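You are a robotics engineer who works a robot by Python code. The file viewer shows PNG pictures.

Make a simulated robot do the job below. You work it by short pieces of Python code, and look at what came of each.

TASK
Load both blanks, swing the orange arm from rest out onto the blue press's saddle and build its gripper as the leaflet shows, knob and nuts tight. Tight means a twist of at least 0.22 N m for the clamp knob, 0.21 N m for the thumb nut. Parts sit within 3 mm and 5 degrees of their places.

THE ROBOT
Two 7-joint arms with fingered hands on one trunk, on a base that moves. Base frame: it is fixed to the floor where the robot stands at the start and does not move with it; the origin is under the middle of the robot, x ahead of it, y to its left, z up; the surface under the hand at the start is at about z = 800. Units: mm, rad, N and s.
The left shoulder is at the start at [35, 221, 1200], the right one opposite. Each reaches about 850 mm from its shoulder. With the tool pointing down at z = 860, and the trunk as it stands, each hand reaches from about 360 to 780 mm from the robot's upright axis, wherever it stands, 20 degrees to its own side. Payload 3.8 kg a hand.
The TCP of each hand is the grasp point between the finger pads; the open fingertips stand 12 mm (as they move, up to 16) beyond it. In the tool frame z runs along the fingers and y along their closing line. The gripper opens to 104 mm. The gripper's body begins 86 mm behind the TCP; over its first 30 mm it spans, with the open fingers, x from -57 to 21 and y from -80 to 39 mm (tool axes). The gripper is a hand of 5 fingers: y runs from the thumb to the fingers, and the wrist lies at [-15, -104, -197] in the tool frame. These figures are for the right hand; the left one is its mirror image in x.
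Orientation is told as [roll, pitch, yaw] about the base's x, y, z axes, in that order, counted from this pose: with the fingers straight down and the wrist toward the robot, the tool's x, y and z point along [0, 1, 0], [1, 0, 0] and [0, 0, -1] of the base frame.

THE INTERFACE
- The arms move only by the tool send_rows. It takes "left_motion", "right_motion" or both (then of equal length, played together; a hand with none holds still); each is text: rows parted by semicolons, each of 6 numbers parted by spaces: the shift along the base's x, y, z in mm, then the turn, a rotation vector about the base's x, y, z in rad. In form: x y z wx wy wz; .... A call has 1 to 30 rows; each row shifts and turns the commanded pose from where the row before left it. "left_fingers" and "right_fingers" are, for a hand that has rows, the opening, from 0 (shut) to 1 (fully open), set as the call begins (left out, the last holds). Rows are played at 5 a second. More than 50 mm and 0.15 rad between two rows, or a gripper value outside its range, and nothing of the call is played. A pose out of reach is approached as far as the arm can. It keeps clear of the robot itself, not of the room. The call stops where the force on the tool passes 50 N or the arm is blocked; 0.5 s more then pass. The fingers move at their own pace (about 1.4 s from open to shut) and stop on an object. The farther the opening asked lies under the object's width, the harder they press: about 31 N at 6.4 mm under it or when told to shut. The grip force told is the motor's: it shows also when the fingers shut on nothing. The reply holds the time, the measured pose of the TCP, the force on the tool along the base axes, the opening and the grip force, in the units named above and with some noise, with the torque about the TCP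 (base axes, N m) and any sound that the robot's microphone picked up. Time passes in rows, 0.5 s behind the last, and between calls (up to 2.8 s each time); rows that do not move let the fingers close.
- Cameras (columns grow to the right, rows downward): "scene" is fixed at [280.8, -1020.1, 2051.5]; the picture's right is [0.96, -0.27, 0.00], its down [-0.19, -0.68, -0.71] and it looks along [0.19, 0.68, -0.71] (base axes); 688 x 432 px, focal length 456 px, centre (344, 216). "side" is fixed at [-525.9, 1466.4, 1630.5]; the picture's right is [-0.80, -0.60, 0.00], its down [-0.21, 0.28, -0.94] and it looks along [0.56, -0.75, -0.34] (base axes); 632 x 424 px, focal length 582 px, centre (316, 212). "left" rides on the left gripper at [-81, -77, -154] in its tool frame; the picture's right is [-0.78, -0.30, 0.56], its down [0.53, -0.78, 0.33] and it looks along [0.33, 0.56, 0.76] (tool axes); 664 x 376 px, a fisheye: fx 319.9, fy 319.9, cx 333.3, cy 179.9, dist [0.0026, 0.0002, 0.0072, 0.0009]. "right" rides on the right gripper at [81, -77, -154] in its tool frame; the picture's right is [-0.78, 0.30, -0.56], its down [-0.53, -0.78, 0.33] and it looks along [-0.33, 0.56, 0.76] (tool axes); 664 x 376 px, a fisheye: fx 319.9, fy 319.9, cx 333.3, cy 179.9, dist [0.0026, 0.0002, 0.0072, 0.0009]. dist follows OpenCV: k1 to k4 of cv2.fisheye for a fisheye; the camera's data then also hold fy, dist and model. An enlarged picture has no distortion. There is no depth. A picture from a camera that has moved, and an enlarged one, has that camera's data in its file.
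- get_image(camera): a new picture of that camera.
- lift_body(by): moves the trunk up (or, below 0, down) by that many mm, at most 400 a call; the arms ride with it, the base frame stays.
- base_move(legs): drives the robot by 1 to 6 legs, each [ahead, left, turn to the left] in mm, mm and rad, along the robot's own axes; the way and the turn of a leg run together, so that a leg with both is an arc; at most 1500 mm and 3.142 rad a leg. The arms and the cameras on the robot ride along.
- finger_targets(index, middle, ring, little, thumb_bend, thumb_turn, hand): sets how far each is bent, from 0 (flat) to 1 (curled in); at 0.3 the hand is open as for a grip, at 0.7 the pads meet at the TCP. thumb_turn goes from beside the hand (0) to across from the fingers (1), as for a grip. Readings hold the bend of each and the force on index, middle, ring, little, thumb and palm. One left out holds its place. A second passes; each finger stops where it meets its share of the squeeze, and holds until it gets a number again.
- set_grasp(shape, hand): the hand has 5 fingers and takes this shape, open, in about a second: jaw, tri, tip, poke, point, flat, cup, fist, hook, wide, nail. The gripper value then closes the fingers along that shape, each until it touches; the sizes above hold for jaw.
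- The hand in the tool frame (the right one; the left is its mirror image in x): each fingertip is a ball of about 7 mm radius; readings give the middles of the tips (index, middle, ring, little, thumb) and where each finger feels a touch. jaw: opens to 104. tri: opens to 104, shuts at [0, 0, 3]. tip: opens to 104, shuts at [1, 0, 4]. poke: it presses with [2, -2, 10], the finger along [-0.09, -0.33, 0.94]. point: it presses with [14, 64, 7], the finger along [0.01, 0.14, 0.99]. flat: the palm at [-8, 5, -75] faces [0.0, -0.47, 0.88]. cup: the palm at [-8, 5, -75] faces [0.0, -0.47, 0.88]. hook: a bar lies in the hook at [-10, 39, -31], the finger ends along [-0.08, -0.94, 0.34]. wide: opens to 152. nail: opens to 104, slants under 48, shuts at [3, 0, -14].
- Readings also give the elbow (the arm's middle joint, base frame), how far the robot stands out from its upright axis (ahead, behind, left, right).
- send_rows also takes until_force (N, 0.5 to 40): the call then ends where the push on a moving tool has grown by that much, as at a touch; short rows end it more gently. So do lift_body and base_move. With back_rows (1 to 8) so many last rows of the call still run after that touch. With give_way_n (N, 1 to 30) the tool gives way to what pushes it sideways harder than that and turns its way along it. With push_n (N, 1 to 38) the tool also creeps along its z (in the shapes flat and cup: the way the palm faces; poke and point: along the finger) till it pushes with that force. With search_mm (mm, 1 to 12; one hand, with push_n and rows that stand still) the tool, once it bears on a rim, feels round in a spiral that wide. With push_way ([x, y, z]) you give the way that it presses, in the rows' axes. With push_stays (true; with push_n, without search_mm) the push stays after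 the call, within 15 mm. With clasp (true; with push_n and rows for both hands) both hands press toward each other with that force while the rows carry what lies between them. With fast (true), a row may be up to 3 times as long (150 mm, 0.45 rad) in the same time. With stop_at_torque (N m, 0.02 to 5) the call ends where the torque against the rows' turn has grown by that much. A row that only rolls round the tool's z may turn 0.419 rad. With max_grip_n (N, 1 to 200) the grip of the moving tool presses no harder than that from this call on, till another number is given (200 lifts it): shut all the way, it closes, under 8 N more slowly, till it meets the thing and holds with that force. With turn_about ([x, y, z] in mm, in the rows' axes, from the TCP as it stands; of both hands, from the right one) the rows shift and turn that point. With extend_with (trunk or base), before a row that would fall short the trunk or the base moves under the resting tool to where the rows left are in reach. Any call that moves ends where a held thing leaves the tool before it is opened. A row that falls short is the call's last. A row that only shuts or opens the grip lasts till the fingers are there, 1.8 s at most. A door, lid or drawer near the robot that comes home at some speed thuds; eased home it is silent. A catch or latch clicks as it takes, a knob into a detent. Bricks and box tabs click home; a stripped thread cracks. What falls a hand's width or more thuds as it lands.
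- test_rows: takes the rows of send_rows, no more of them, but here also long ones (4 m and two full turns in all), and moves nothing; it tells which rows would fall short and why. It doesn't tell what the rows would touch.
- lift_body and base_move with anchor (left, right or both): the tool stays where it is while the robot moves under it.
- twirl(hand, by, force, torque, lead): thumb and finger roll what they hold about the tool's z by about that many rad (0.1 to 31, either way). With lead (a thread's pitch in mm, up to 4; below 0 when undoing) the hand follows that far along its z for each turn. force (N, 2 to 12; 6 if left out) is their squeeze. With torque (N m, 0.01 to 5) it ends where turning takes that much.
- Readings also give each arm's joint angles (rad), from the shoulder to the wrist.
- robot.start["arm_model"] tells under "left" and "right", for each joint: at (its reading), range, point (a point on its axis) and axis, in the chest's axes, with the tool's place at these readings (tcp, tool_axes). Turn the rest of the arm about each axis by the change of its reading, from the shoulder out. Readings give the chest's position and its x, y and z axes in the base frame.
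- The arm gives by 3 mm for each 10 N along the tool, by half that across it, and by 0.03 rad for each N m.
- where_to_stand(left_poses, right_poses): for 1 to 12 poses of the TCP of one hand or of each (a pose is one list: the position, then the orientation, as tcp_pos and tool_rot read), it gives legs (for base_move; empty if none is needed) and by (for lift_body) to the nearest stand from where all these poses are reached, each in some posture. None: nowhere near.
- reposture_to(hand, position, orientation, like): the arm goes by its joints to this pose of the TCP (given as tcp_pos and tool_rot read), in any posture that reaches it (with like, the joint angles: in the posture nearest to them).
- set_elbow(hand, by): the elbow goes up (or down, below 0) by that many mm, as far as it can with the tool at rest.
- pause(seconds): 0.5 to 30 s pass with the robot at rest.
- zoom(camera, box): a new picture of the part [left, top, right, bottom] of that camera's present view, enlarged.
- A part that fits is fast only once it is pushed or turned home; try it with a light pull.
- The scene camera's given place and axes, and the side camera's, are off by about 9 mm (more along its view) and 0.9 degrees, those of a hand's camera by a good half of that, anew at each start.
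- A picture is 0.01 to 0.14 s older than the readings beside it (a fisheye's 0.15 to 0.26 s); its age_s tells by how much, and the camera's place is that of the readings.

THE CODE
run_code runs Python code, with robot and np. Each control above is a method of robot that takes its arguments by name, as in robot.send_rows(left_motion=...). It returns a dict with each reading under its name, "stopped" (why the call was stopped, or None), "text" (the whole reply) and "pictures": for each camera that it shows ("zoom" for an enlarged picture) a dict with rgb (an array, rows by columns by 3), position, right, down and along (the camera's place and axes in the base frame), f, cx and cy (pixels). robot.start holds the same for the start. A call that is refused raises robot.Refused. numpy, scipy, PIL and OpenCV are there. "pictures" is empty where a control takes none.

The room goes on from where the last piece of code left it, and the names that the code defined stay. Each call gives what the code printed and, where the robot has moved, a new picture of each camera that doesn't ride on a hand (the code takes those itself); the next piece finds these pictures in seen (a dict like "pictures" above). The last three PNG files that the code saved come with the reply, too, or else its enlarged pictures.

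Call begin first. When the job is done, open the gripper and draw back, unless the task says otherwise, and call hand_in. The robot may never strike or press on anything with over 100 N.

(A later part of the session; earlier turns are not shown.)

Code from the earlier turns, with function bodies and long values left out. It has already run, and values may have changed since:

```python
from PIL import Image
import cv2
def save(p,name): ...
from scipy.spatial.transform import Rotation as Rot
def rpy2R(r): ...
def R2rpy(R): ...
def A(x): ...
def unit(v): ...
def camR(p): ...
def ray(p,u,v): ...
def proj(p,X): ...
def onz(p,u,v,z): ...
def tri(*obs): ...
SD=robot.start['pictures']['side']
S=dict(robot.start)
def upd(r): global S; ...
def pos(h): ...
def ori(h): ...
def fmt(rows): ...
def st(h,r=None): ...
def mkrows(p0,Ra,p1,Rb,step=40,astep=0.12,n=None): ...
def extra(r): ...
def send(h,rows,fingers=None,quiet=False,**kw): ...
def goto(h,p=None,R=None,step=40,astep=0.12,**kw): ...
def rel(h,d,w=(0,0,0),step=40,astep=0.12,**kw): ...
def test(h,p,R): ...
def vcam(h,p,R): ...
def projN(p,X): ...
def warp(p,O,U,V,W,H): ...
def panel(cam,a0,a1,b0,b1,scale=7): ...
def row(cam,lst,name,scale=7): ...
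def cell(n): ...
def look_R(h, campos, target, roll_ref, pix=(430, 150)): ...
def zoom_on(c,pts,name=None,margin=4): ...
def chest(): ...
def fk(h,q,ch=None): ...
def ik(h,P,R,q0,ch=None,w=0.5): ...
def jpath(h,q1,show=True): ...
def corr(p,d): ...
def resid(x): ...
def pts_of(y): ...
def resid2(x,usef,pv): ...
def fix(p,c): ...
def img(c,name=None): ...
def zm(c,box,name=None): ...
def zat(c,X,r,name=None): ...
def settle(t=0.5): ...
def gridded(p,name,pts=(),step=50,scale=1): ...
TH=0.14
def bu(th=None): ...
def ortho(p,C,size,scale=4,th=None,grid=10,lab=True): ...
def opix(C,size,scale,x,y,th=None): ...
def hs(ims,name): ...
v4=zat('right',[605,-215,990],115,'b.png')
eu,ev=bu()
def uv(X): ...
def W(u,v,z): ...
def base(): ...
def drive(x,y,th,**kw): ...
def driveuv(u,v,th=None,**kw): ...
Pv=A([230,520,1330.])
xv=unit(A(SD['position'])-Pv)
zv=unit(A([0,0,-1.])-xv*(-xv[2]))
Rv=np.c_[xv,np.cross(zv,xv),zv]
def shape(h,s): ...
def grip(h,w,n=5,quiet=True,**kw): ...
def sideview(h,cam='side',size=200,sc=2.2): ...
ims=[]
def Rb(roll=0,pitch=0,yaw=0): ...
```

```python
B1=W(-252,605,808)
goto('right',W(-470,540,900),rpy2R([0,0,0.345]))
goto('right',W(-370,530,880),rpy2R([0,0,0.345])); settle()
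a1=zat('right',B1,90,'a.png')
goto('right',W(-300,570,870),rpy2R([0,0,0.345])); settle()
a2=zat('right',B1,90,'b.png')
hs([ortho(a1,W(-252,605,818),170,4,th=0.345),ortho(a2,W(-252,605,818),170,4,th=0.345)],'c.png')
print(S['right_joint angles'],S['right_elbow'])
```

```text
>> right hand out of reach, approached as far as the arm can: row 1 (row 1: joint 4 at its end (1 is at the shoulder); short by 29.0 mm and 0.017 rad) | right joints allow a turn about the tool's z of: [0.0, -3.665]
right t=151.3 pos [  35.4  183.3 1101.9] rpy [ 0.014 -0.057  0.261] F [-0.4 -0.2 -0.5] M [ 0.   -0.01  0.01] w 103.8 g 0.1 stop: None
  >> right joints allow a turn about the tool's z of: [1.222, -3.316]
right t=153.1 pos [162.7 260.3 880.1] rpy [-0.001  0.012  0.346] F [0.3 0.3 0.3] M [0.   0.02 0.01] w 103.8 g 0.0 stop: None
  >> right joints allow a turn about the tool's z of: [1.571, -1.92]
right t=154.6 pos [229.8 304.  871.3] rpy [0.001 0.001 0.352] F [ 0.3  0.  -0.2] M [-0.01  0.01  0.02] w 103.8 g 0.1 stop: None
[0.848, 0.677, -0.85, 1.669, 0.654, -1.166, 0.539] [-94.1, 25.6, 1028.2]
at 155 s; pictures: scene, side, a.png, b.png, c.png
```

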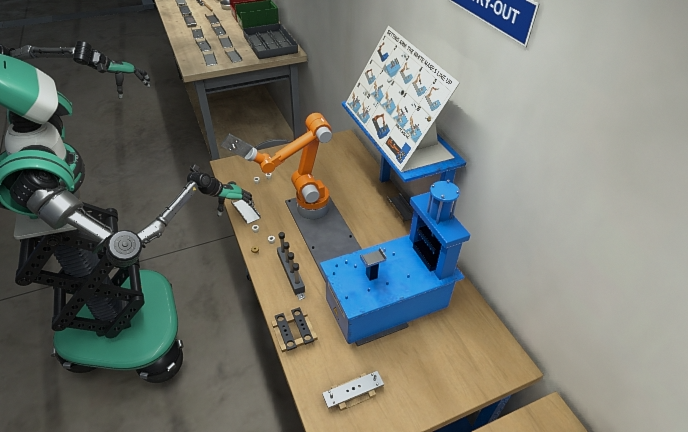

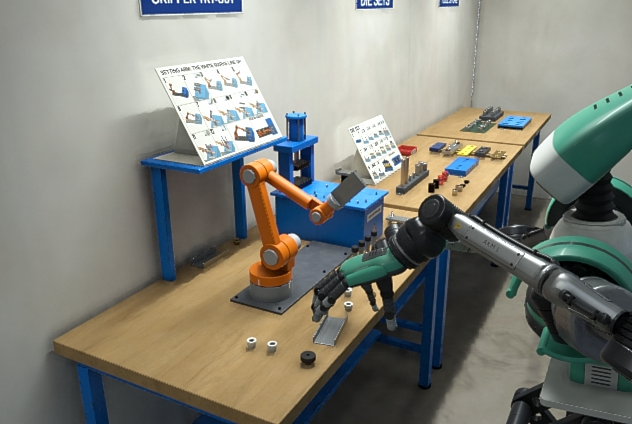

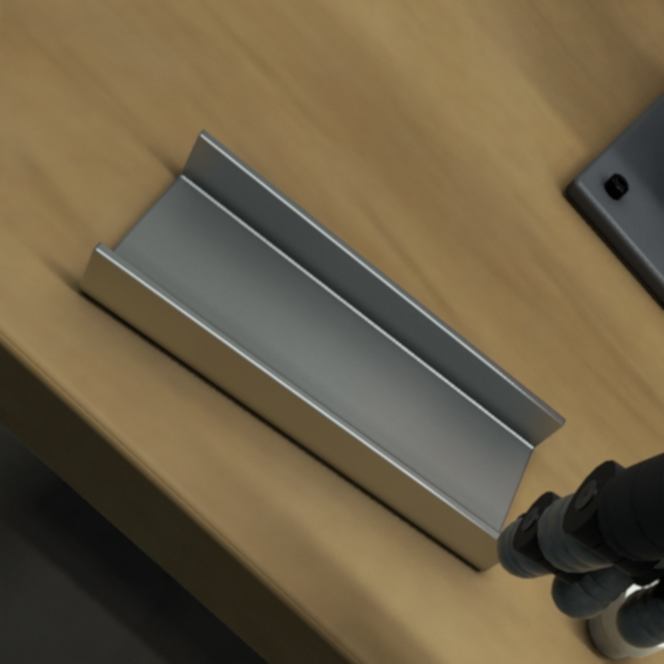

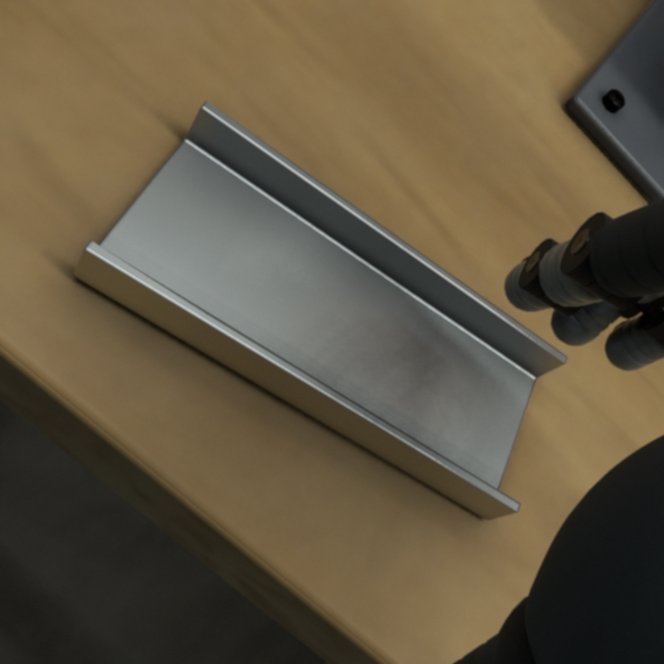

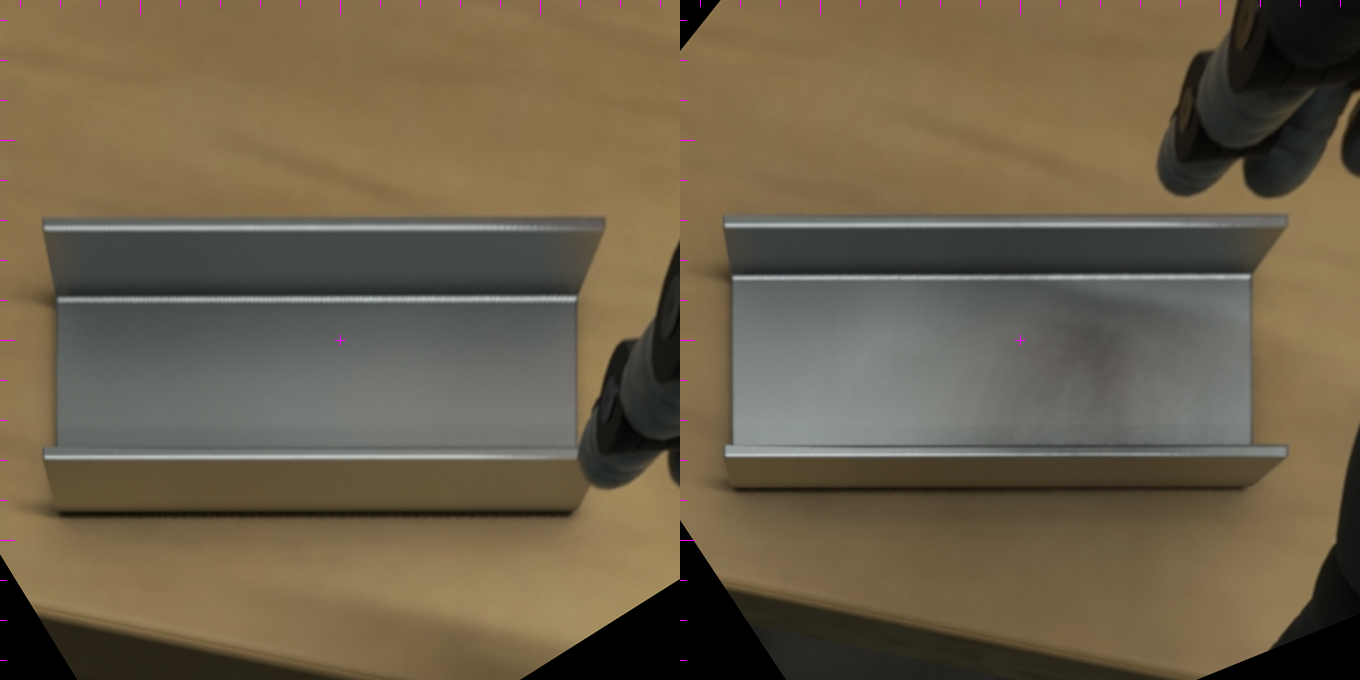

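```python
class Short(Exception): pass
def go(h,p=None,R=None,tol=5,**kw):
    p=pos(h) if p is None else A(p); R=ori(h) if R is None else R
    for k in range(3):
        r=goto(h,p,R,quiet=True,**kw)
        e=np.linalg.norm(pos(h)-p); a=Rot.from_matrix(ori(h)@R.T).magnitude()
        if r['stopped'] or (e<tol and a<0.04): break
    ex=' | '.join(x for x in extra(r).split(' | ') if 'joints allow' not in x)
    print(h,'uv',uv(pos(h)).round(1),'err',(pos(h)-p).round(1),'rpy',A(S[h+'_tool_rot']),'F',A(S[h+'_force']),'w',S[h+'_width'],ex,r['stopped'] or '')
    if (r['stopped'] and 'until_force' not in kw) or (not r['stopped'] and (e>=tol or a>=0.04)): raise Short('not reached')
    return r
def fine(h,p,R=None,n=2,tol=0.4):
    R=ori(h) if R is None else R
    for k in range(n):
        d=A(p)-pos(h); w=Rot.from_matrix(R@ori(h).T).as_rotvec()
        if np.linalg.norm(d)<tol and np.linalg.norm(w)<0.004: break
        send(h,[np.r_[d,w],np.zeros(6)],quiet=True)
    print(h,'fine uv',uv(pos(h)).round(1),'err',(pos(h)-p).round(1),Rot.from_matrix(ori(h)@R.T).as_rotvec())
def touch(h,d,F=3,step=2.0,**kw):
    d=A(d); n=int(np.ceil(np.linalg.norm(d)/step)); r=send(h,[np.r_[d/n,0,0,0]]*n,until_force=F,quiet=True,**kw)
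    print(h,'touch uv',uv(pos(h)).round(1),'F',A(S[h+'_force']),'M',A(S[h+'_moment']),'ff',S[h+'_finger forces'],r['stopped'],' | '.join(x for x in extra(r).split(' | ') if 'joints allow' not in x)); return r
B1=opix(W(-252,605,818),170,4,324,337,th=0.345); RB1=rpy2R([0,0,0.345])
go('right',[B1[0],B1[1],850],RB1,fingers=84/104); fine('right',[B1[0],B1[1],832],RB1)
r=touch('right',[0,0,-28],3); print(r['text'])
img('right','r.png')
```

```text
right uv [-251.7  610.1  848.5] err [ 0.2  1.1 -1.5] rpy [0.002 0.003 0.345] F [-0.1  0.2 -0.2] w 79.4  
right fine uv [-252.8  607.8  829.4] err [-0.5 -1.3 -2.6] [-0.     0.003 -0.003]
right touch uv [-252.1  610.1  812.2] F [-0.9  1.1  0.8] M [ 0.   -0.05 -0.02] ff [0.0, 1.5, 0.0, 0.0, 0.0, 0.1] stopped in row 13 (right hand): the force on the tool changed by as much as was asked; the commanded pose now lies on the row's line, as far along as the tool got stopped in row 13 (right hand): the force on the tool changed by as much as was asked; the commanded pose now lies on the row's line, as far along as the tool got
time: 160.5
left_tcp_pos: [-73.3, 769.8, 1152.1]
left_tool_rot: [0.024, -0.127, 0.441]
left_force: [-0.2, 0.6, 0.3]
left_moment: [0.0, -0.06, -0.03]
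left_width: 102.1
left_grasp_force: 0.2
left_shape: jaw
left_bend: [0.33, 0.3, 0.3, 0.3, 0.3, 0.97]
left_finger forces: [0.0, 0.0, 0.0, 0.0, 0.1, 0.0]
left_fingertips: [[-5.6, 53.8, 3.7], [10.7, 58.8, 3.4], [28.1, 58.8, 0.3], [43.7, 56.7, -19.0], [-0.3, -58.8, 2.2]]
left_joint angles: [1.094, 2.119, -0.483, 2.512, 1.576, -1.199, 0.974]
left_elbow: [-498.6, 843.6, 1291.1]
right_tcp_pos: [270.2, 353.9, 812.2]
right_tool_rot: [0.002, -0.001, 0.345]
right_force: [-0.9, 1.1, 0.8]
right_moment: [0.0, -0.05, -0.02]
right_width: 84.4
right_grasp_force: 0.1
right_shape: jaw
right_bend: [0.38, 0.38, 0.37, 0.38, 0.37, 0.98]
right_finger forces: [0.0, 1.5, 0.0, 0.0, 0.0, 0.1]
right_fingertips: [[5.9, 48.8, 4.4], [-10.7, 48.7, 3.5], [-27.3, 49.4, 0.0], [-43.8, 50.9, -14.7], [-0.3, -49.6, 3.2]]
right_touch: [-, [-8.6, 50.3, 11.5], -, -, -]
right_joint angles: [0.901, 0.435, -0.913, 1.307, 0.56, -1.026, 0.496]
right_elbow: [-76.3, 92.8, 1017.1]
right joints allow a turn about the tool's z of: [1.571, -1.222]
trunk travel left (down, up): [-268.0, 188.0]
robot x, y, heading: [-364.4, 374.4, 0.138]
stands out: [703.0, 363.0, 557.0, 403.0]
chest position: [-367.8, 377.3, 1196.6]
chest axes: [[0.9859, 0.1383, -0.0946], [-0.1389, 0.9903, -0.0001], [0.0937, 0.0132, 0.9955]]
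stopped in row 13 (right hand): the force on the tool changed by as much as was asked; the commanded pose now lies on the row's line, as far along as the tool got
at 161 s; pictures: scene, side, r.png
```

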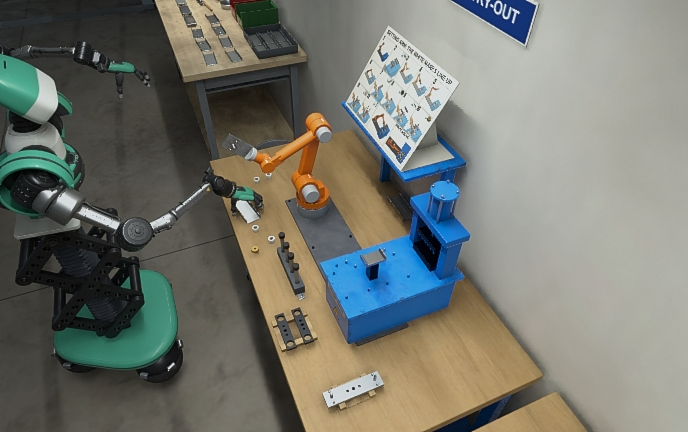

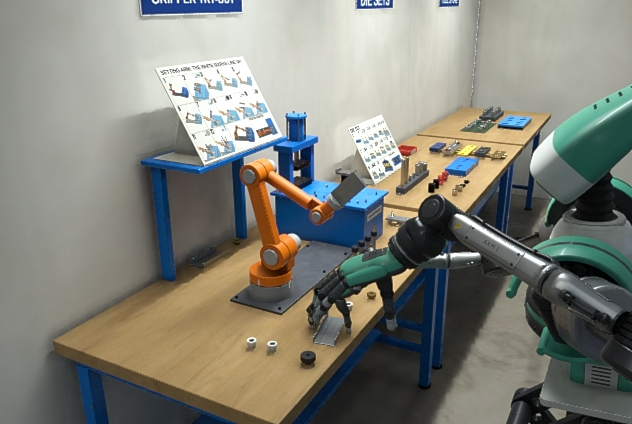

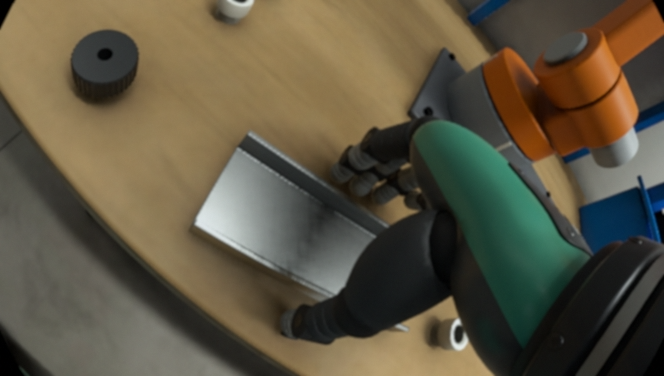

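```python
Z0=np.zeros(6)
def goto(h,p=None,R=None,step=40,astep=0.12,**kw):
    p=pos(h) if p is None else A(p); R=ori(h) if R is None else R
    return send(h,mkrows(pos(h),ori(h),p,R,step,astep)+[Z0]*2,**kw)
def mv(h,d,w=(0,0,0),step=20,astep=0.1,**kw):
    d=A(d);w=A(w); n=max(1,int(np.ceil(max(np.linalg.norm(d)/step,np.linalg.norm(w)/astep))))
    r=send(h,[np.r_[d/n,w/n]]*n+[Z0]*3,quiet=True,**kw); info(h,r); return r
def info(h,r=None):
    ex=' | '.join(x for x in extra(r).split(' | ') if 'joints allow' not in x) if r else ''
    print(h,'uv',uv(pos(h)).round(1),'rpy',A(S[h+'_tool_rot']),'F',A(r.get(h+'_mean force',S[h+'_force']) if r else S[h+'_force']),'M',A(S[h+'_moment']),'w',S[h+'_width'],'g',S[h+'_grasp_force'],'ff',S[h+'_finger forces'],ex)
def tips(h): print('  tips',S[h+'_fingertips'],'touch',S.get(h+'_touch'))
mv('right',[0,0,1.8])
r=grip('right',0,8,max_grip_n=22); info('right',r); tips('right')
r=mv('right',[0,0,25],step=5); tips('right')
r=settle(1.5); info('right',r)
img('right','r.png'); zat('side',pos('right'),110,'a.png')
```

```text
right uv [-250.6  609.8  812.8] rpy [0.001 0.003 0.344] F [ 0.13 -0.2   0.31] M [ 0.01 -0.01 -0.04] w 84.7 g 0.0 ff [0.1, 0.1, 0.0, 0.1, 0.0, 0.0] 
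right uv [-250.6  609.8  812.8] rpy [0.001 0.002 0.344] F [ 0.03 -0.17 -0.15] M [ 0.04 -0.03  0.03] w 49.7 g 21.8 ff [11.9, 6.7, 2.8, 0.7, 21.9, 0.1] 
  tips [[6.2, 32.0, 4.8], [-10.9, 33.5, 3.5], [-28.4, 32.4, -0.6], [-42.9, 28.6, -11.9], [0.9, -37.0, 3.5]] touch [[6.3, 27.8, 3.3], [-11.2, 27.8, 4.8], [-27.9, 27.0, -0.2], [-42.6, 27.5, -6.7], [1.2, -32.4, 2.9]]
right uv [-251.7  609.1  837.5] rpy [0.001 0.003 0.344] F [-0.27 -0.28 -2.99] M [-0.02 -0.02  0.  ] w 49.3 g 22.4 ff [11.8, 6.8, 3.1, 0.7, 22.0, 0.0] 
  tips [[6.2, 32.0, 4.8], [-10.9, 33.5, 3.5], [-26.1, 32.0, 0.0], [-42.9, 28.6, -11.9], [0.9, -37.0, 3.5]] touch [[6.0, 27.7, 3.8], [-10.5, 28.7, 3.4], [-26.7, 27.4, 0.2], [-42.8, 27.0, -7.3], [1.2, -32.1, 3.1]]
right uv [-251.7  609.1  837.4] rpy [0.001 0.003 0.344] F [ 0.04 -0.04 -3.02] M [ 0.03  0.02 -0.01] w 48.9 g 22.1 ff [11.6, 7.0, 3.4, 0.6, 22.3, 0.1]
at 168 s; pictures: scene, side, r.png, a.png
```

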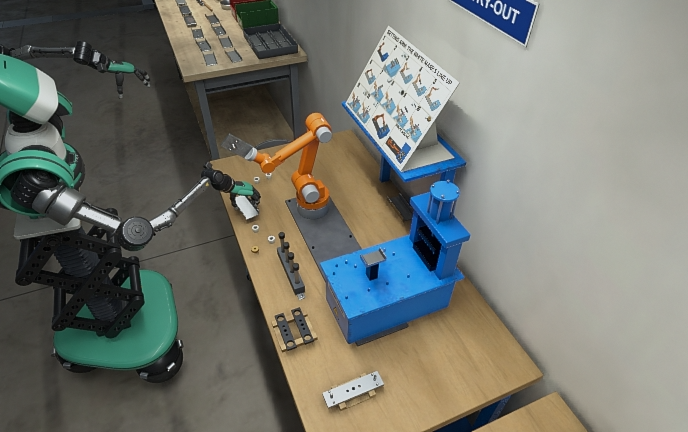

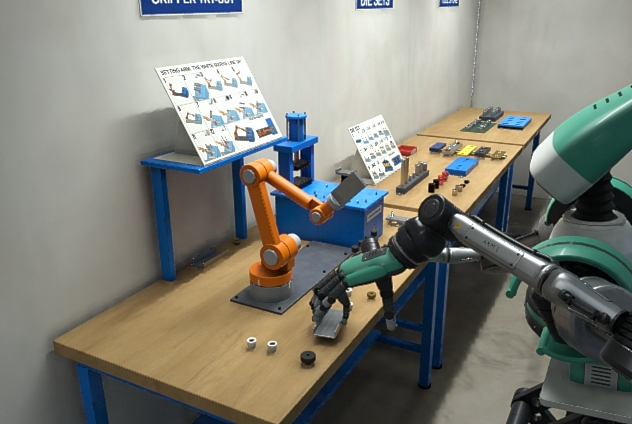

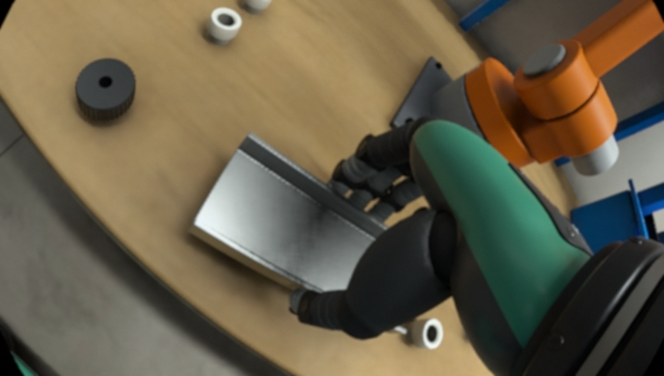

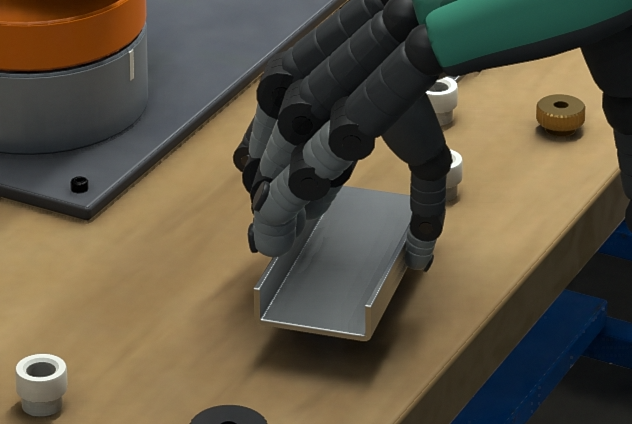

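```python
go('right',W(-260,605,870),step=15)
go('right',W(-420,520,900),Rb(0,0,0),step=25)
go('right',W(-420,400,1050),Rb(0,0,0),step=25)
def BR(x,y,z):
    b=base(); c,s=np.cos(b[2]),np.sin(b[2]); return A([b[0]+c*x-s*y,b[1]+s*x+c*y,z])
def jq(h): print('  ',h,'q',S[h+'_joint angles'],'elbow uv',uv(S[h+'_elbow']).round(),'chest',uv(S['chest position']).round())
jq('right');jq('left')
for p in ((420,400,1100),(450,420,1040)):
    go('left',BR(*p),Rb(0,0,0.3)); jq('left')
```

```text
right uv [-260.6  604.   869. ] err [-0.4 -1.1 -1. ] rpy [0.001 0.003 0.344] F [ 0.2 -0.3 -3.7] w 48.9  
right uv [-420.2  522.4  900.1] err [-0.5  2.4  0.1] rpy [0.004 0.002 0.148] F [ 0.3 -0.1 -3.2] w 49.1  
right uv [-419.7  397.9 1051.1] err [ 0.6 -2.1  1.1] rpy [ 0.    -0.001  0.134] F [-0.8  0.7 -2.9] w 49.1  
   right q [0.628, 1.45, -0.314, 2.176, 1.213, -1.299, 0.672] elbow uv [-798.  212. 1171.] chest [-880.  722. 1196.]
   left q [1.094, 2.119, -0.483, 2.512, 1.576, -1.199, 0.972] elbow uv [-945. 1199. 1288.] chest [-880.  722. 1196.]
left uv [-454.1 1117.1 1100.5] err [ 2.9 -0.6  0.5] rpy [0.001 0.001 0.444] F [ 0.2 -0.5 -0.4] w 102.1  
   left q [0.794, 1.822, -0.45, 2.185, 1.407, -1.227, 0.857] elbow uv [-857. 1230. 1256.] chest [-880.  722. 1196.]
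left uv [-430.  1138.2 1039.7] err [-3.1 -0.2 -0.3] rpy [0.002 0.001 0.435] F [ 0.1 -0.7  0.3] w 102.1  
   left q [0.714, 1.768, -0.562, 2.112, 1.272, -1.08, 0.85] elbow uv [-843. 1234. 1239.] chest [-881.  722. 1196.]
at 176 s; pictures: scene, side
```

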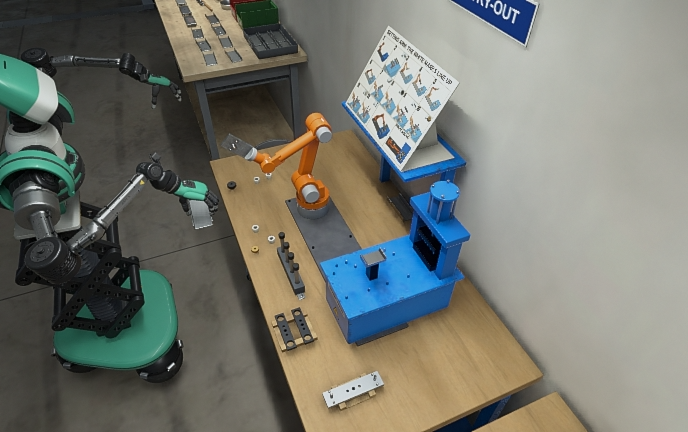

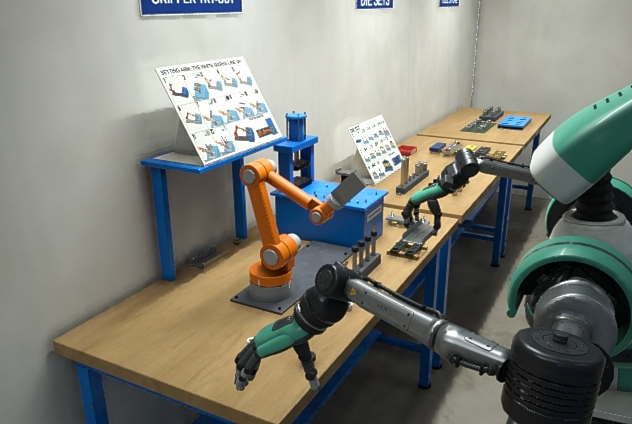

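```python
go('left',BR(490,420,1030),Rb(0,0,0.3)); jq('left')
r=upd(robot.set_elbow(hand='left',by=-120)); print(extra(r)); jq('left')
```

```text
left uv [-384.4 1138.  1028.8] err [ 2.4  0.4 -1.2] rpy [0.002 0.    0.442] F [-0.1  0.9  0.2] w 102.1  
   left q [0.709, 1.475, -0.473, 1.962, 1.11, -1.258, 0.777] elbow uv [-794. 1231. 1171.] chest [-879.  723. 1196.]

   left q [0.426, 0.993, 0.082, 1.96, 0.796, -1.614, 0.524] elbow uv [-762. 1191. 1055.] chest [-880.  722. 1197.]
at 179 s; pictures: scene, side
```

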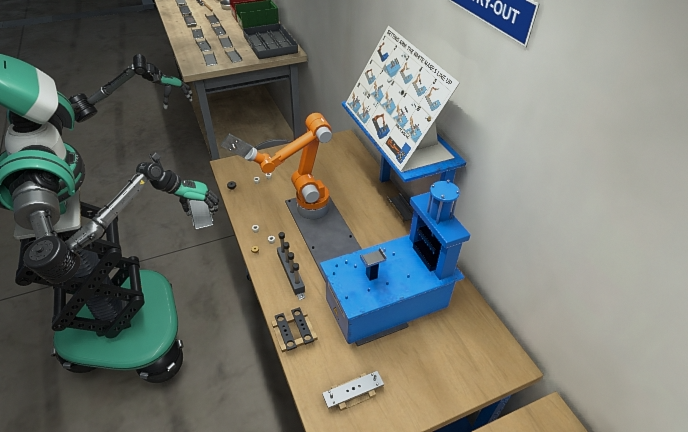

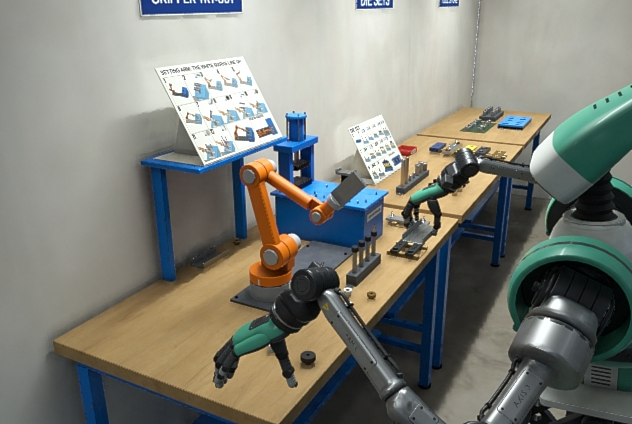

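```python
go('left',BR(430,220,1080),Rb(0,0,0)); jq('left')
r=upd(robot.lift_body(by=50)); print(S['stands out'])
driveuv(-880,0); driveuv(-640,0); info('right'); info('left'); jq('right'); jq('left')
```

```text
left uv [-450.9  940.4 1082.3] err [-3.9  1.8  2.3] rpy [ 0.003 -0.001  0.138] F [-0.2 -0.7 -0.8] w 102.1  
   left q [0.874, 1.002, -0.401, 2.339, 1.002, -1.798, 0.855] elbow uv [-705. 1183. 1094.] chest [-880.  721. 1197.]
[526.0, 363.0, 531.0, 577.0]
base [-267.9  -325.3     0.13] uv [-879.751   12.586    0.   ]  None
base [ -33.2   -303.2      0.138] uv [-644.264    1.719    0.   ]  None
right uv [-186.1 -324.2 1102.2] rpy [-0.002 -0.008  0.133] F [-0.4  0.  -2.5] M [-0.01 -0.01 -0.01] w 49.2 g 21.9 ff [12.5, 7.0, 2.7, 0.3, 22.3, 0.0] 
left uv [-217.3  217.6 1130.5] rpy [-0.002 -0.007  0.14 ] F [-0.5 -0.2  0.2] M [-0.01  0.02 -0.01] w 102.1 g 0.1 ff [0.0, 0.0, 0.1, 0.1, 0.1, 0.0] 
   right q [0.6, 1.33, -0.29, 2.133, 1.145, -1.382, 0.632] elbow uv [-553. -505. 1192.] chest [-659.   -2. 1244.]
   left q [0.827, 0.946, -0.394, 2.297, 0.953, -1.81, 0.813] elbow uv [-474.  453. 1135.] chest [-659.   -2. 1244.]
at 190 s; pictures: scene, side
```

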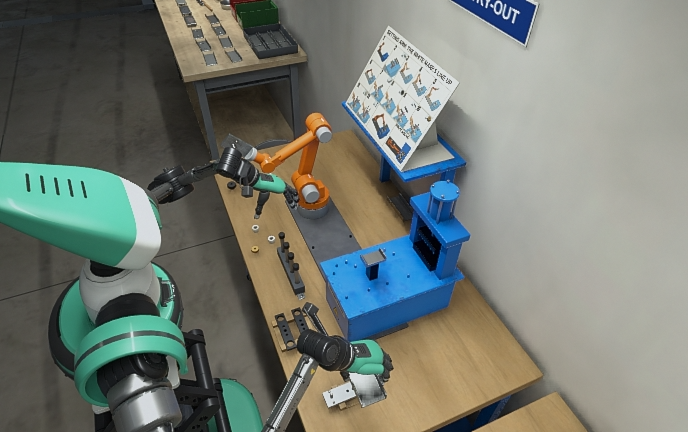

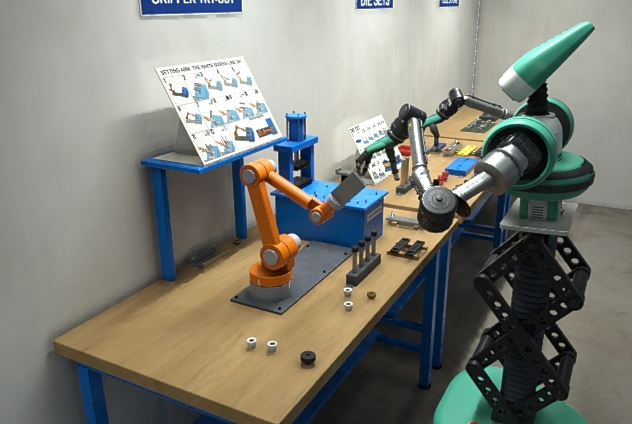

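```python
print('column/die',[uv(onz(v4,*px,967)).round() for px in((345,60),(297,25),(365,92),(532,212),(585,238),(553,218))])
go('right',W(-50,-200,1080),Rb(),step=25)
go('right',W(69,-150,1020),Rb(),step=20)
settle(); a1=zat('right',W(66,-20,975),110,'a.png')
hs([ortho(a1,W(66,-20,983),220,3.5),ortho(a1,W(66,-20,pos('right')[2]+5.5),220,3.5)],'b.png')
```

```text
column/die [array([194.,  65., 967.]), array([193.,  91., 967.]), array([181.,  51., 967.]), array([184., -59., 967.]), array([ 196., -100.,  967.]), array([192., -74., 967.])]
right uv [ -50.6 -201.2 1079. ] err [-0.4 -1.3 -1. ] rpy [-0.004  0.004  0.144] F [-0.2 -0.1 -2.7] w 49.2  
right uv [  72.3 -147.2 1019.7] err [ 2.8  3.2 -0.3] rpy [0.002 0.002 0.135] F [ 0.4  0.2 -2.9] w 49.0
at 195 s; pictures: scene, side, a.png, b.png
```

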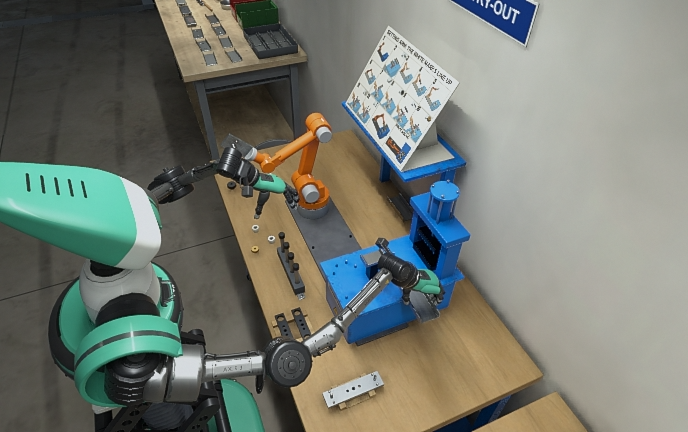

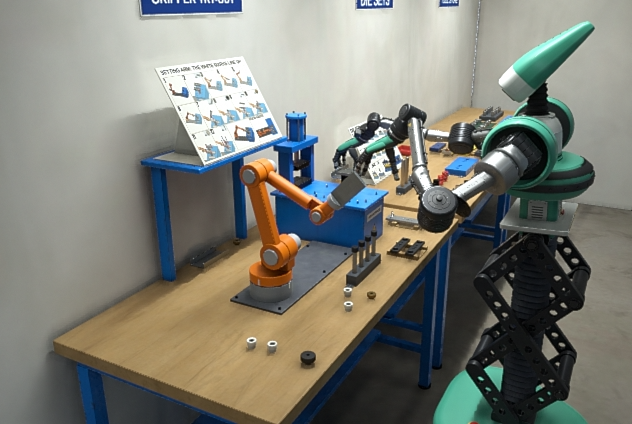

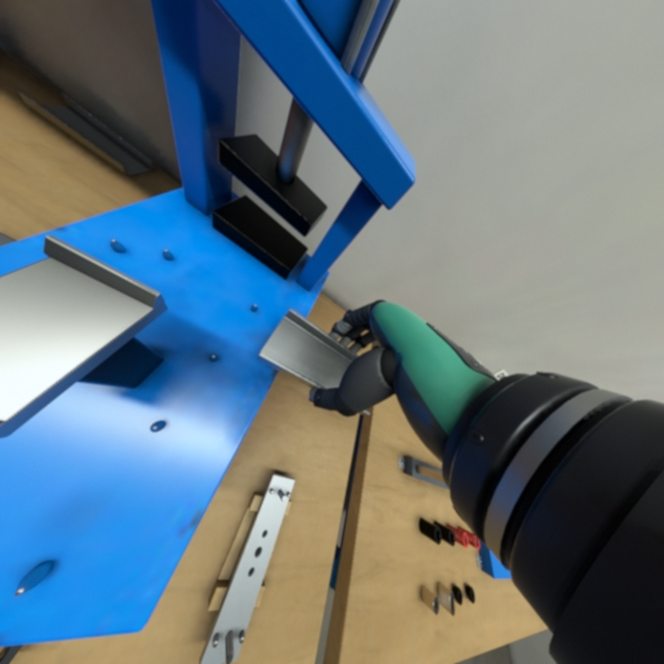

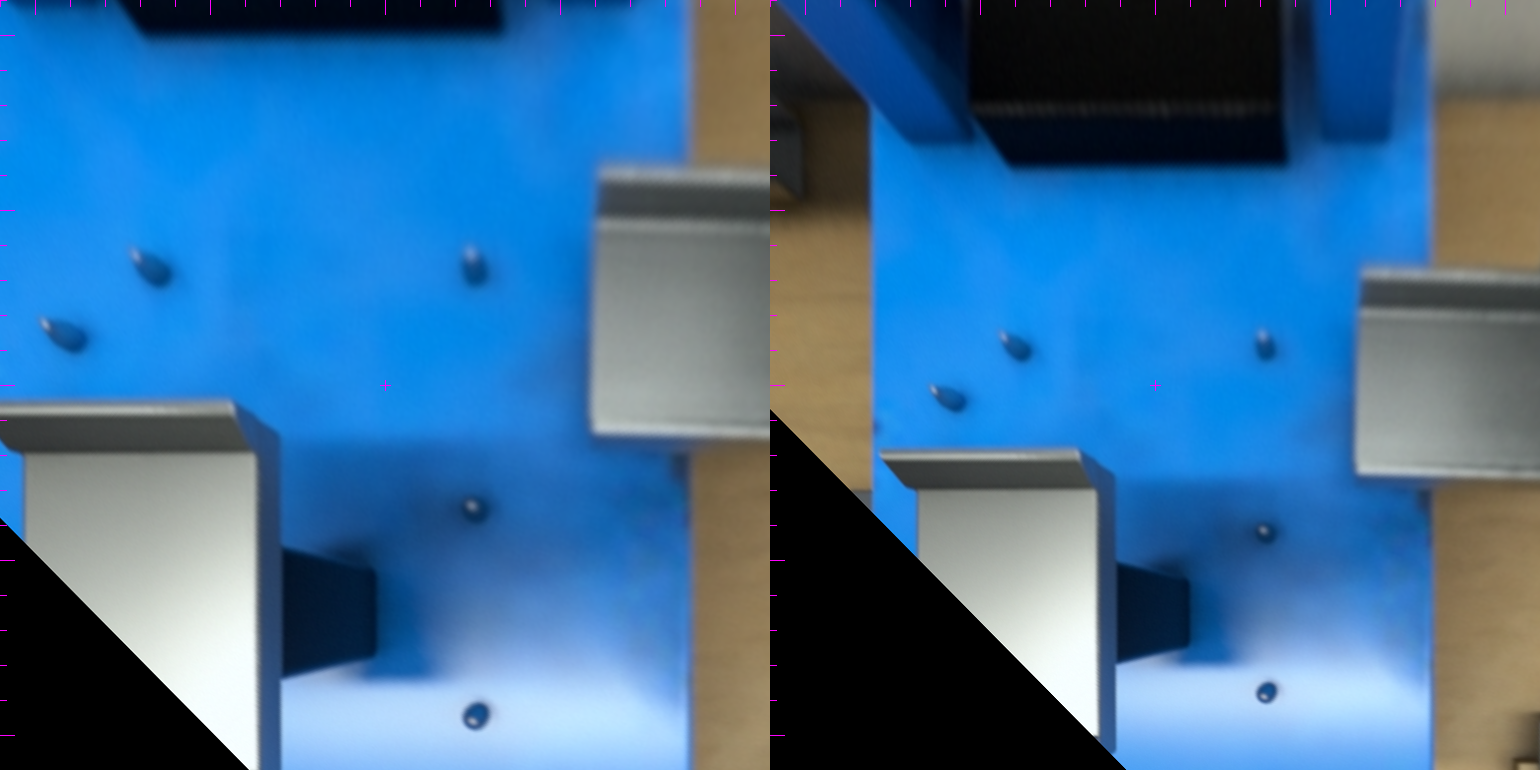

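```python
go('right',W(70,-128,990),Rb(),step=10); fine('right',W(70,-128,988),Rb())
settle(); info('right')
a1=zat('right',W(66,-60,975),60,'a.png'); a2=zat('right',W(66,20,975),70)
hs([ortho(a1,W(66,-60,pos('right')[2]+5.5),120,6),ortho(a1,W(66,-60,968),120,6)],'b.png')
hs([ortho(a2,W(66,20,984),160,5)],'c.png')
```

```text
right uv [  69.8 -130.9  988.6] err [ 0.2 -2.9 -1.4] rpy [0.002 0.001 0.145] F [ 0.5 -0.4 -2.7] w 49.0  
right fine uv [  69.3 -128.3  987.6] err [-0.7 -0.4 -0.4] [ 0.004  0.004 -0.003]
right uv [  69.3 -128.3  987.5] rpy [0.004 0.001 0.137] F [-0.6 -0.1 -0.6] M [ 0.04  0.06 -0.03] w 49.0 g 22.3 ff [12.9, 6.1, 3.0, 0.0, 22.4, 0.0]
at 198 s; pictures: scene, side, a.png, b.png, c.png
```

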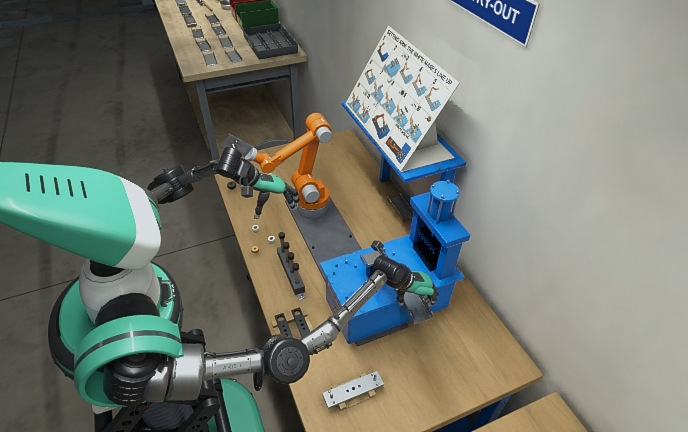

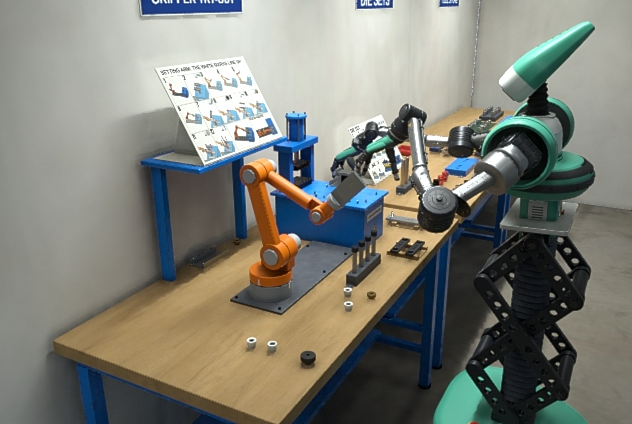

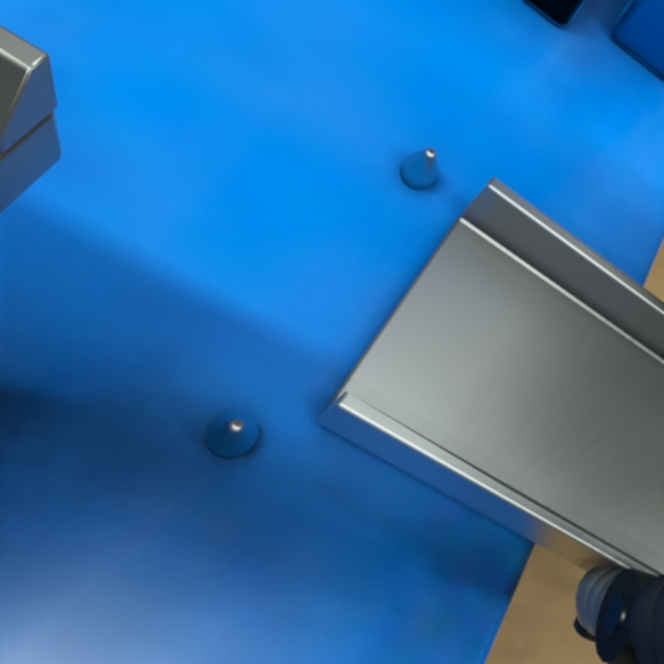

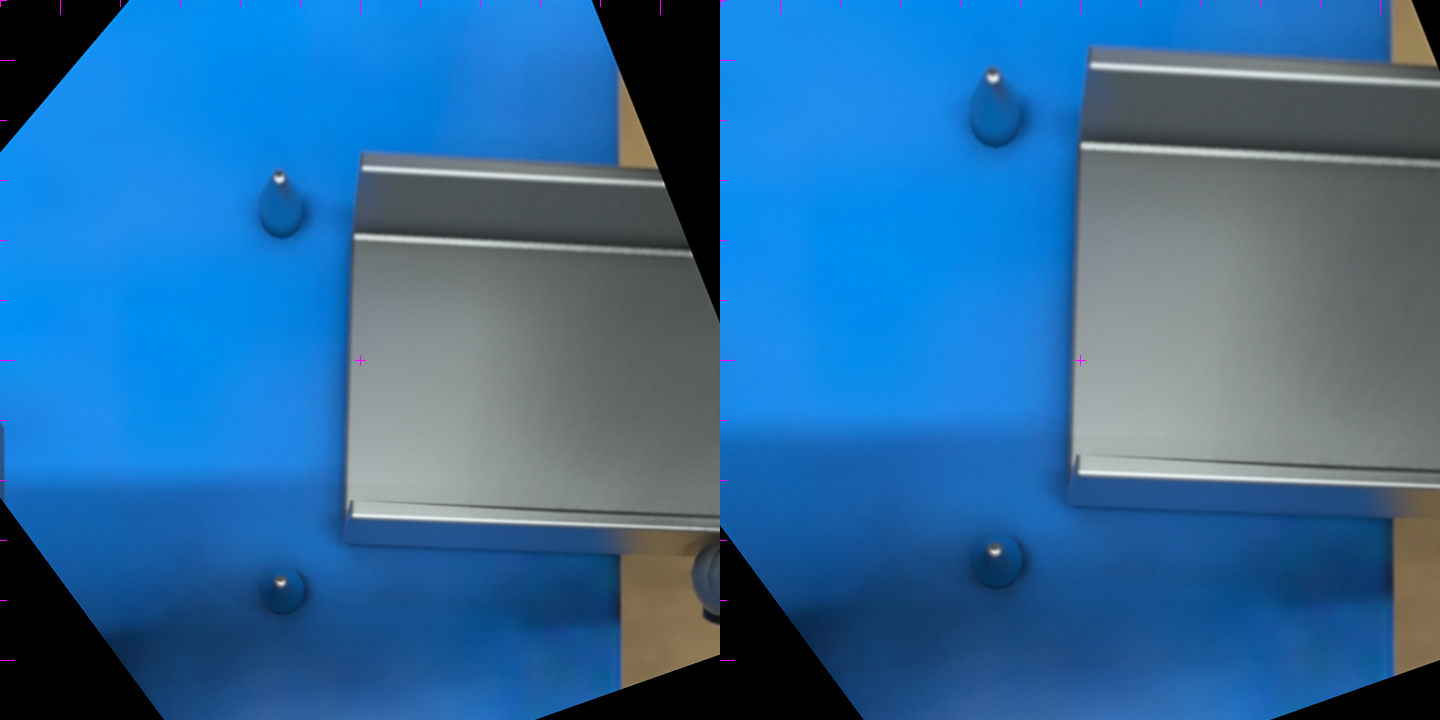

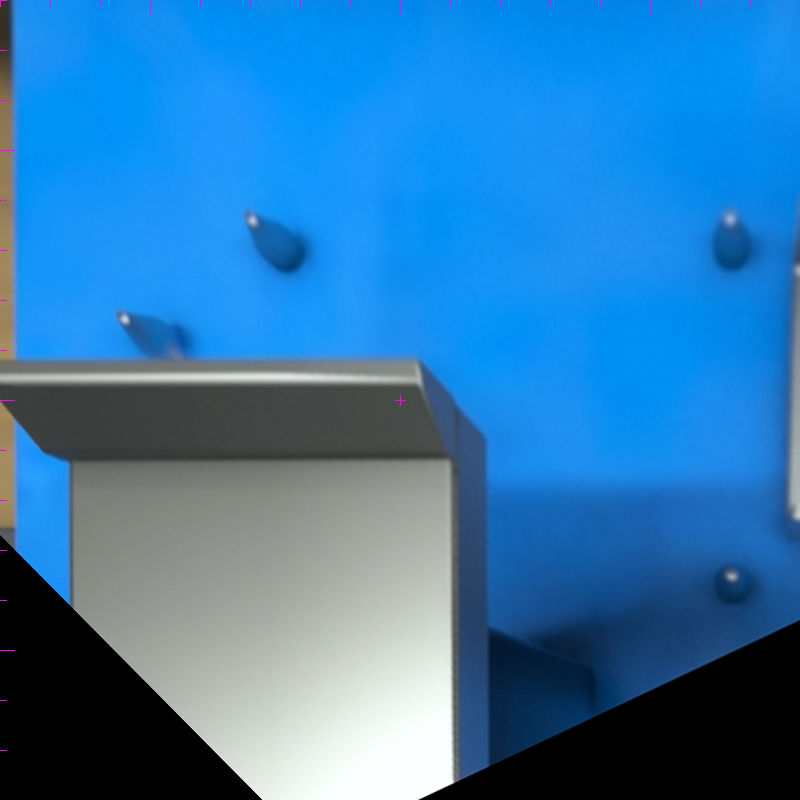

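```python
mv('right',[0,0,4]); tips('right')
mv('right',[0,0,0],[0,0,0.035]); r=settle(1); info('right',r)
a1=zat('right',W(66,-85,980),70,'a.png')
hs([ortho(a1,W(66,-85,pos('right')[2]+5.5),140,5),ortho(a1,W(66,-85,974),140,5)],'b.png')
zat('scene',W(66,-110,980),110,'c.png')
```

```text
right uv [  71.2 -127.1  991.5] rpy [0.004 0.001 0.137] F [-0.3   0.17 -2.68] M [ 0.02 -0.04  0.04] w 49.0 g 21.5 ff [12.9, 6.2, 3.1, 0.0, 22.2, 0.1] 
  tips [[6.6, 30.7, 2.9], [-11.3, 30.6, 4.9], [-27.3, 31.1, 0.2], [-42.9, 28.6, -11.9], [1.4, -38.1, 3.0]] touch [[6.6, 27.2, 4.0], [-10.8, 26.7, 4.8], [-28.0, 26.0, -0.2], None, [1.2, -33.0, 2.6]]
right uv [  71.  -126.7  991.7] rpy [0.004 0.002 0.17 ] F [-0.32  0.06 -3.05] M [-0.02 -0.02 -0.03] w 49.0 g 22.0 ff [12.9, 6.1, 3.1, 0.1, 22.3, 0.0] 
right uv [  71.  -126.7  991.8] rpy [0.004 0.002 0.17 ] F [-0.18 -0.01 -2.94] M [ 0.02 -0.02  0.01] w 49.0 g 22.3 ff [12.9, 6.2, 3.1, 0.0, 22.2, 0.1]
at 201 s; pictures: scene, side, a.png, b.png, c.png
```

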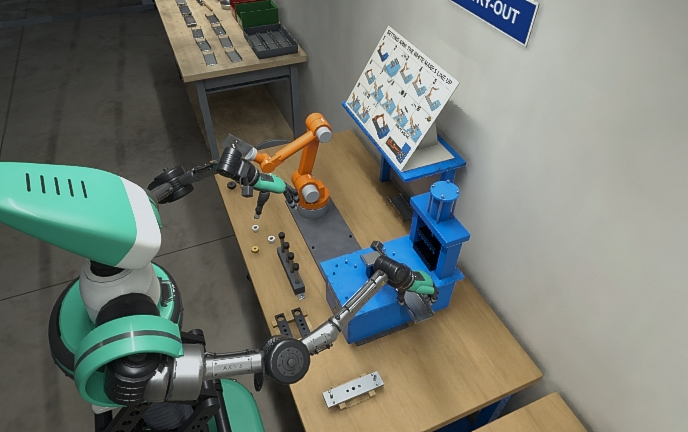

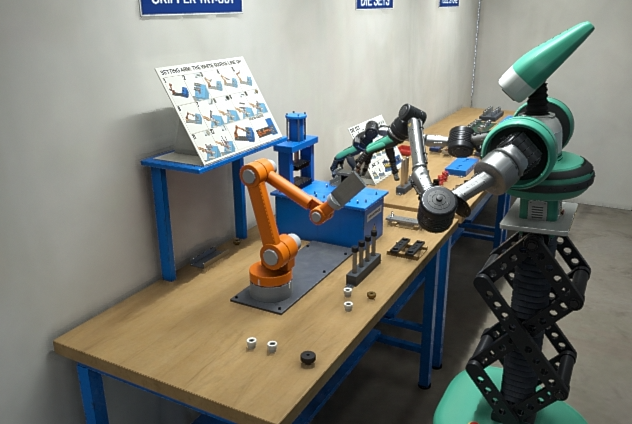

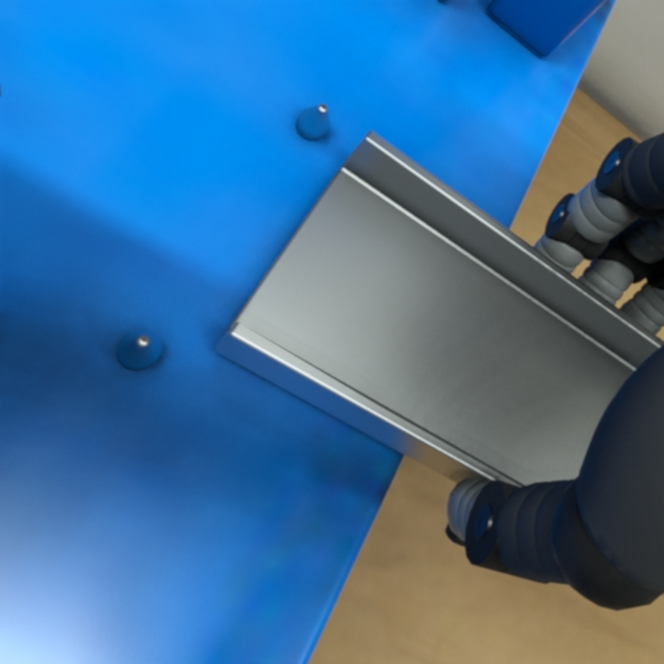

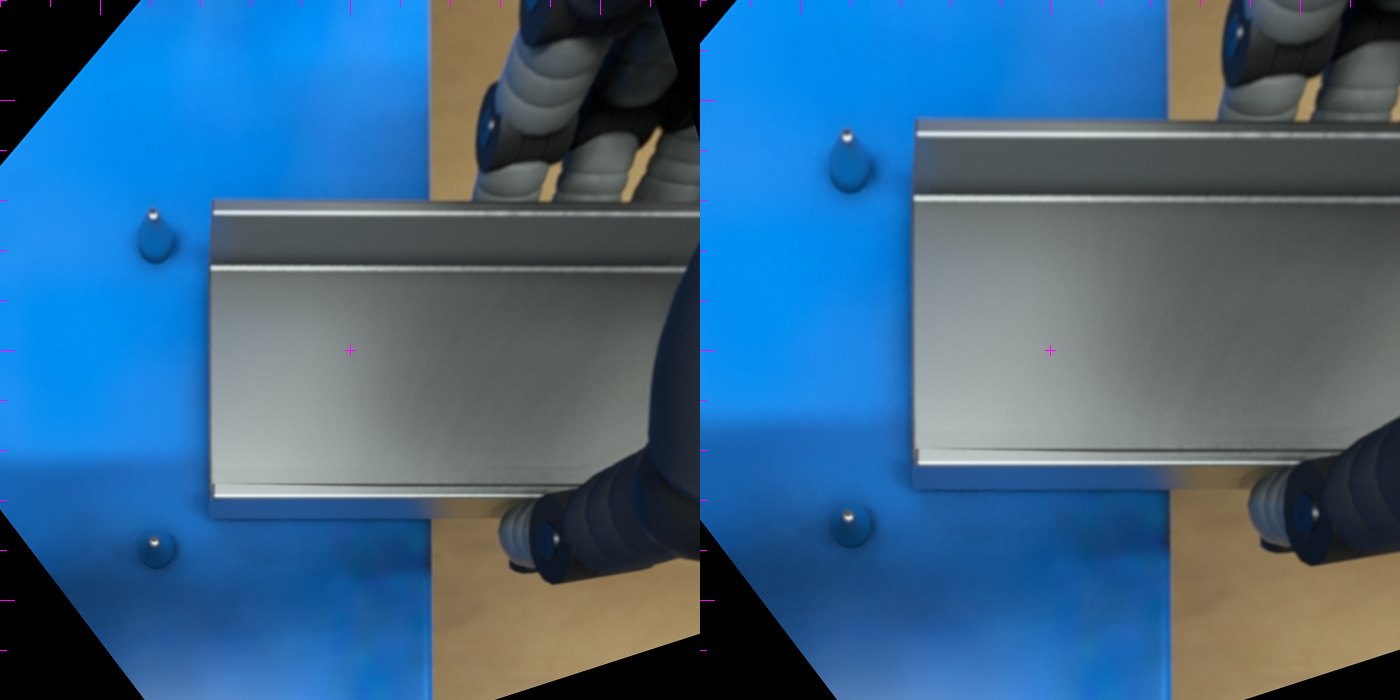

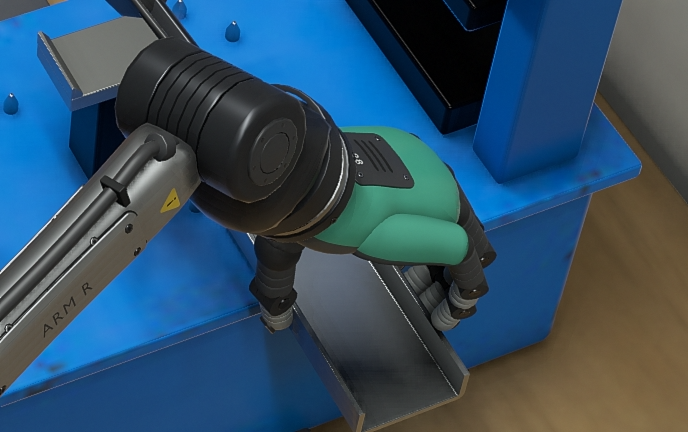

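```python
r=touch('right',ev*52,4,step=3)
r=settle(); info('right',r)
r=touch('right',[0,0,-8],2.5,step=0.7)
r=settle(); info('right',r)
a1=zat('right',W(66,-50,980),80,'a.png')
hs([ortho(a1,W(66,-50,992),160,4.5),ortho(a1,W(66,-50,974),160,4.5)],'b.png')
```

```text
right touch uv [ 70.3 -74.8 991.9] F [ 0.3  0.2 -2.4] M [ 0.02 -0.03 -0.03] ff [12.3, 6.2, 3.2, 0.1, 21.8, 0.0] None 
right uv [ 70.3 -74.7 991.7] rpy [0.004 0.002 0.17 ] F [ 0.02 -0.08 -3.05] M [ 0.    0.01 -0.02] w 49.3 g 22.3 ff [12.4, 6.3, 3.2, 0.0, 21.8, 0.0] 
right touch uv [ 69.8 -73.8 988.9] F [-1.3  0.2 -0.9] M [-0.04  0.01  0.02] ff [12.2, 6.2, 3.2, 0.1, 22.2, 0.0] stopped in row 7 (right hand): the force on the tool changed by as much as was asked; the commanded pose now lies on the row's line, as far along as the tool got stopped in row 7 (right hand): the force on the tool changed by as much as was asked; the commanded pose now lies on the row's line, as far along as the tool got
right uv [ 70.9 -74.1 988.7] rpy [0.002 0.002 0.17 ] F [-0.17 -0.01 -1.38] M [0.   0.   0.01] w 49.3 g 22.0 ff [12.3, 6.3, 3.3, 0.1, 22.0, 0.0]
at 208 s; pictures: scene, side, a.png, b.png
```

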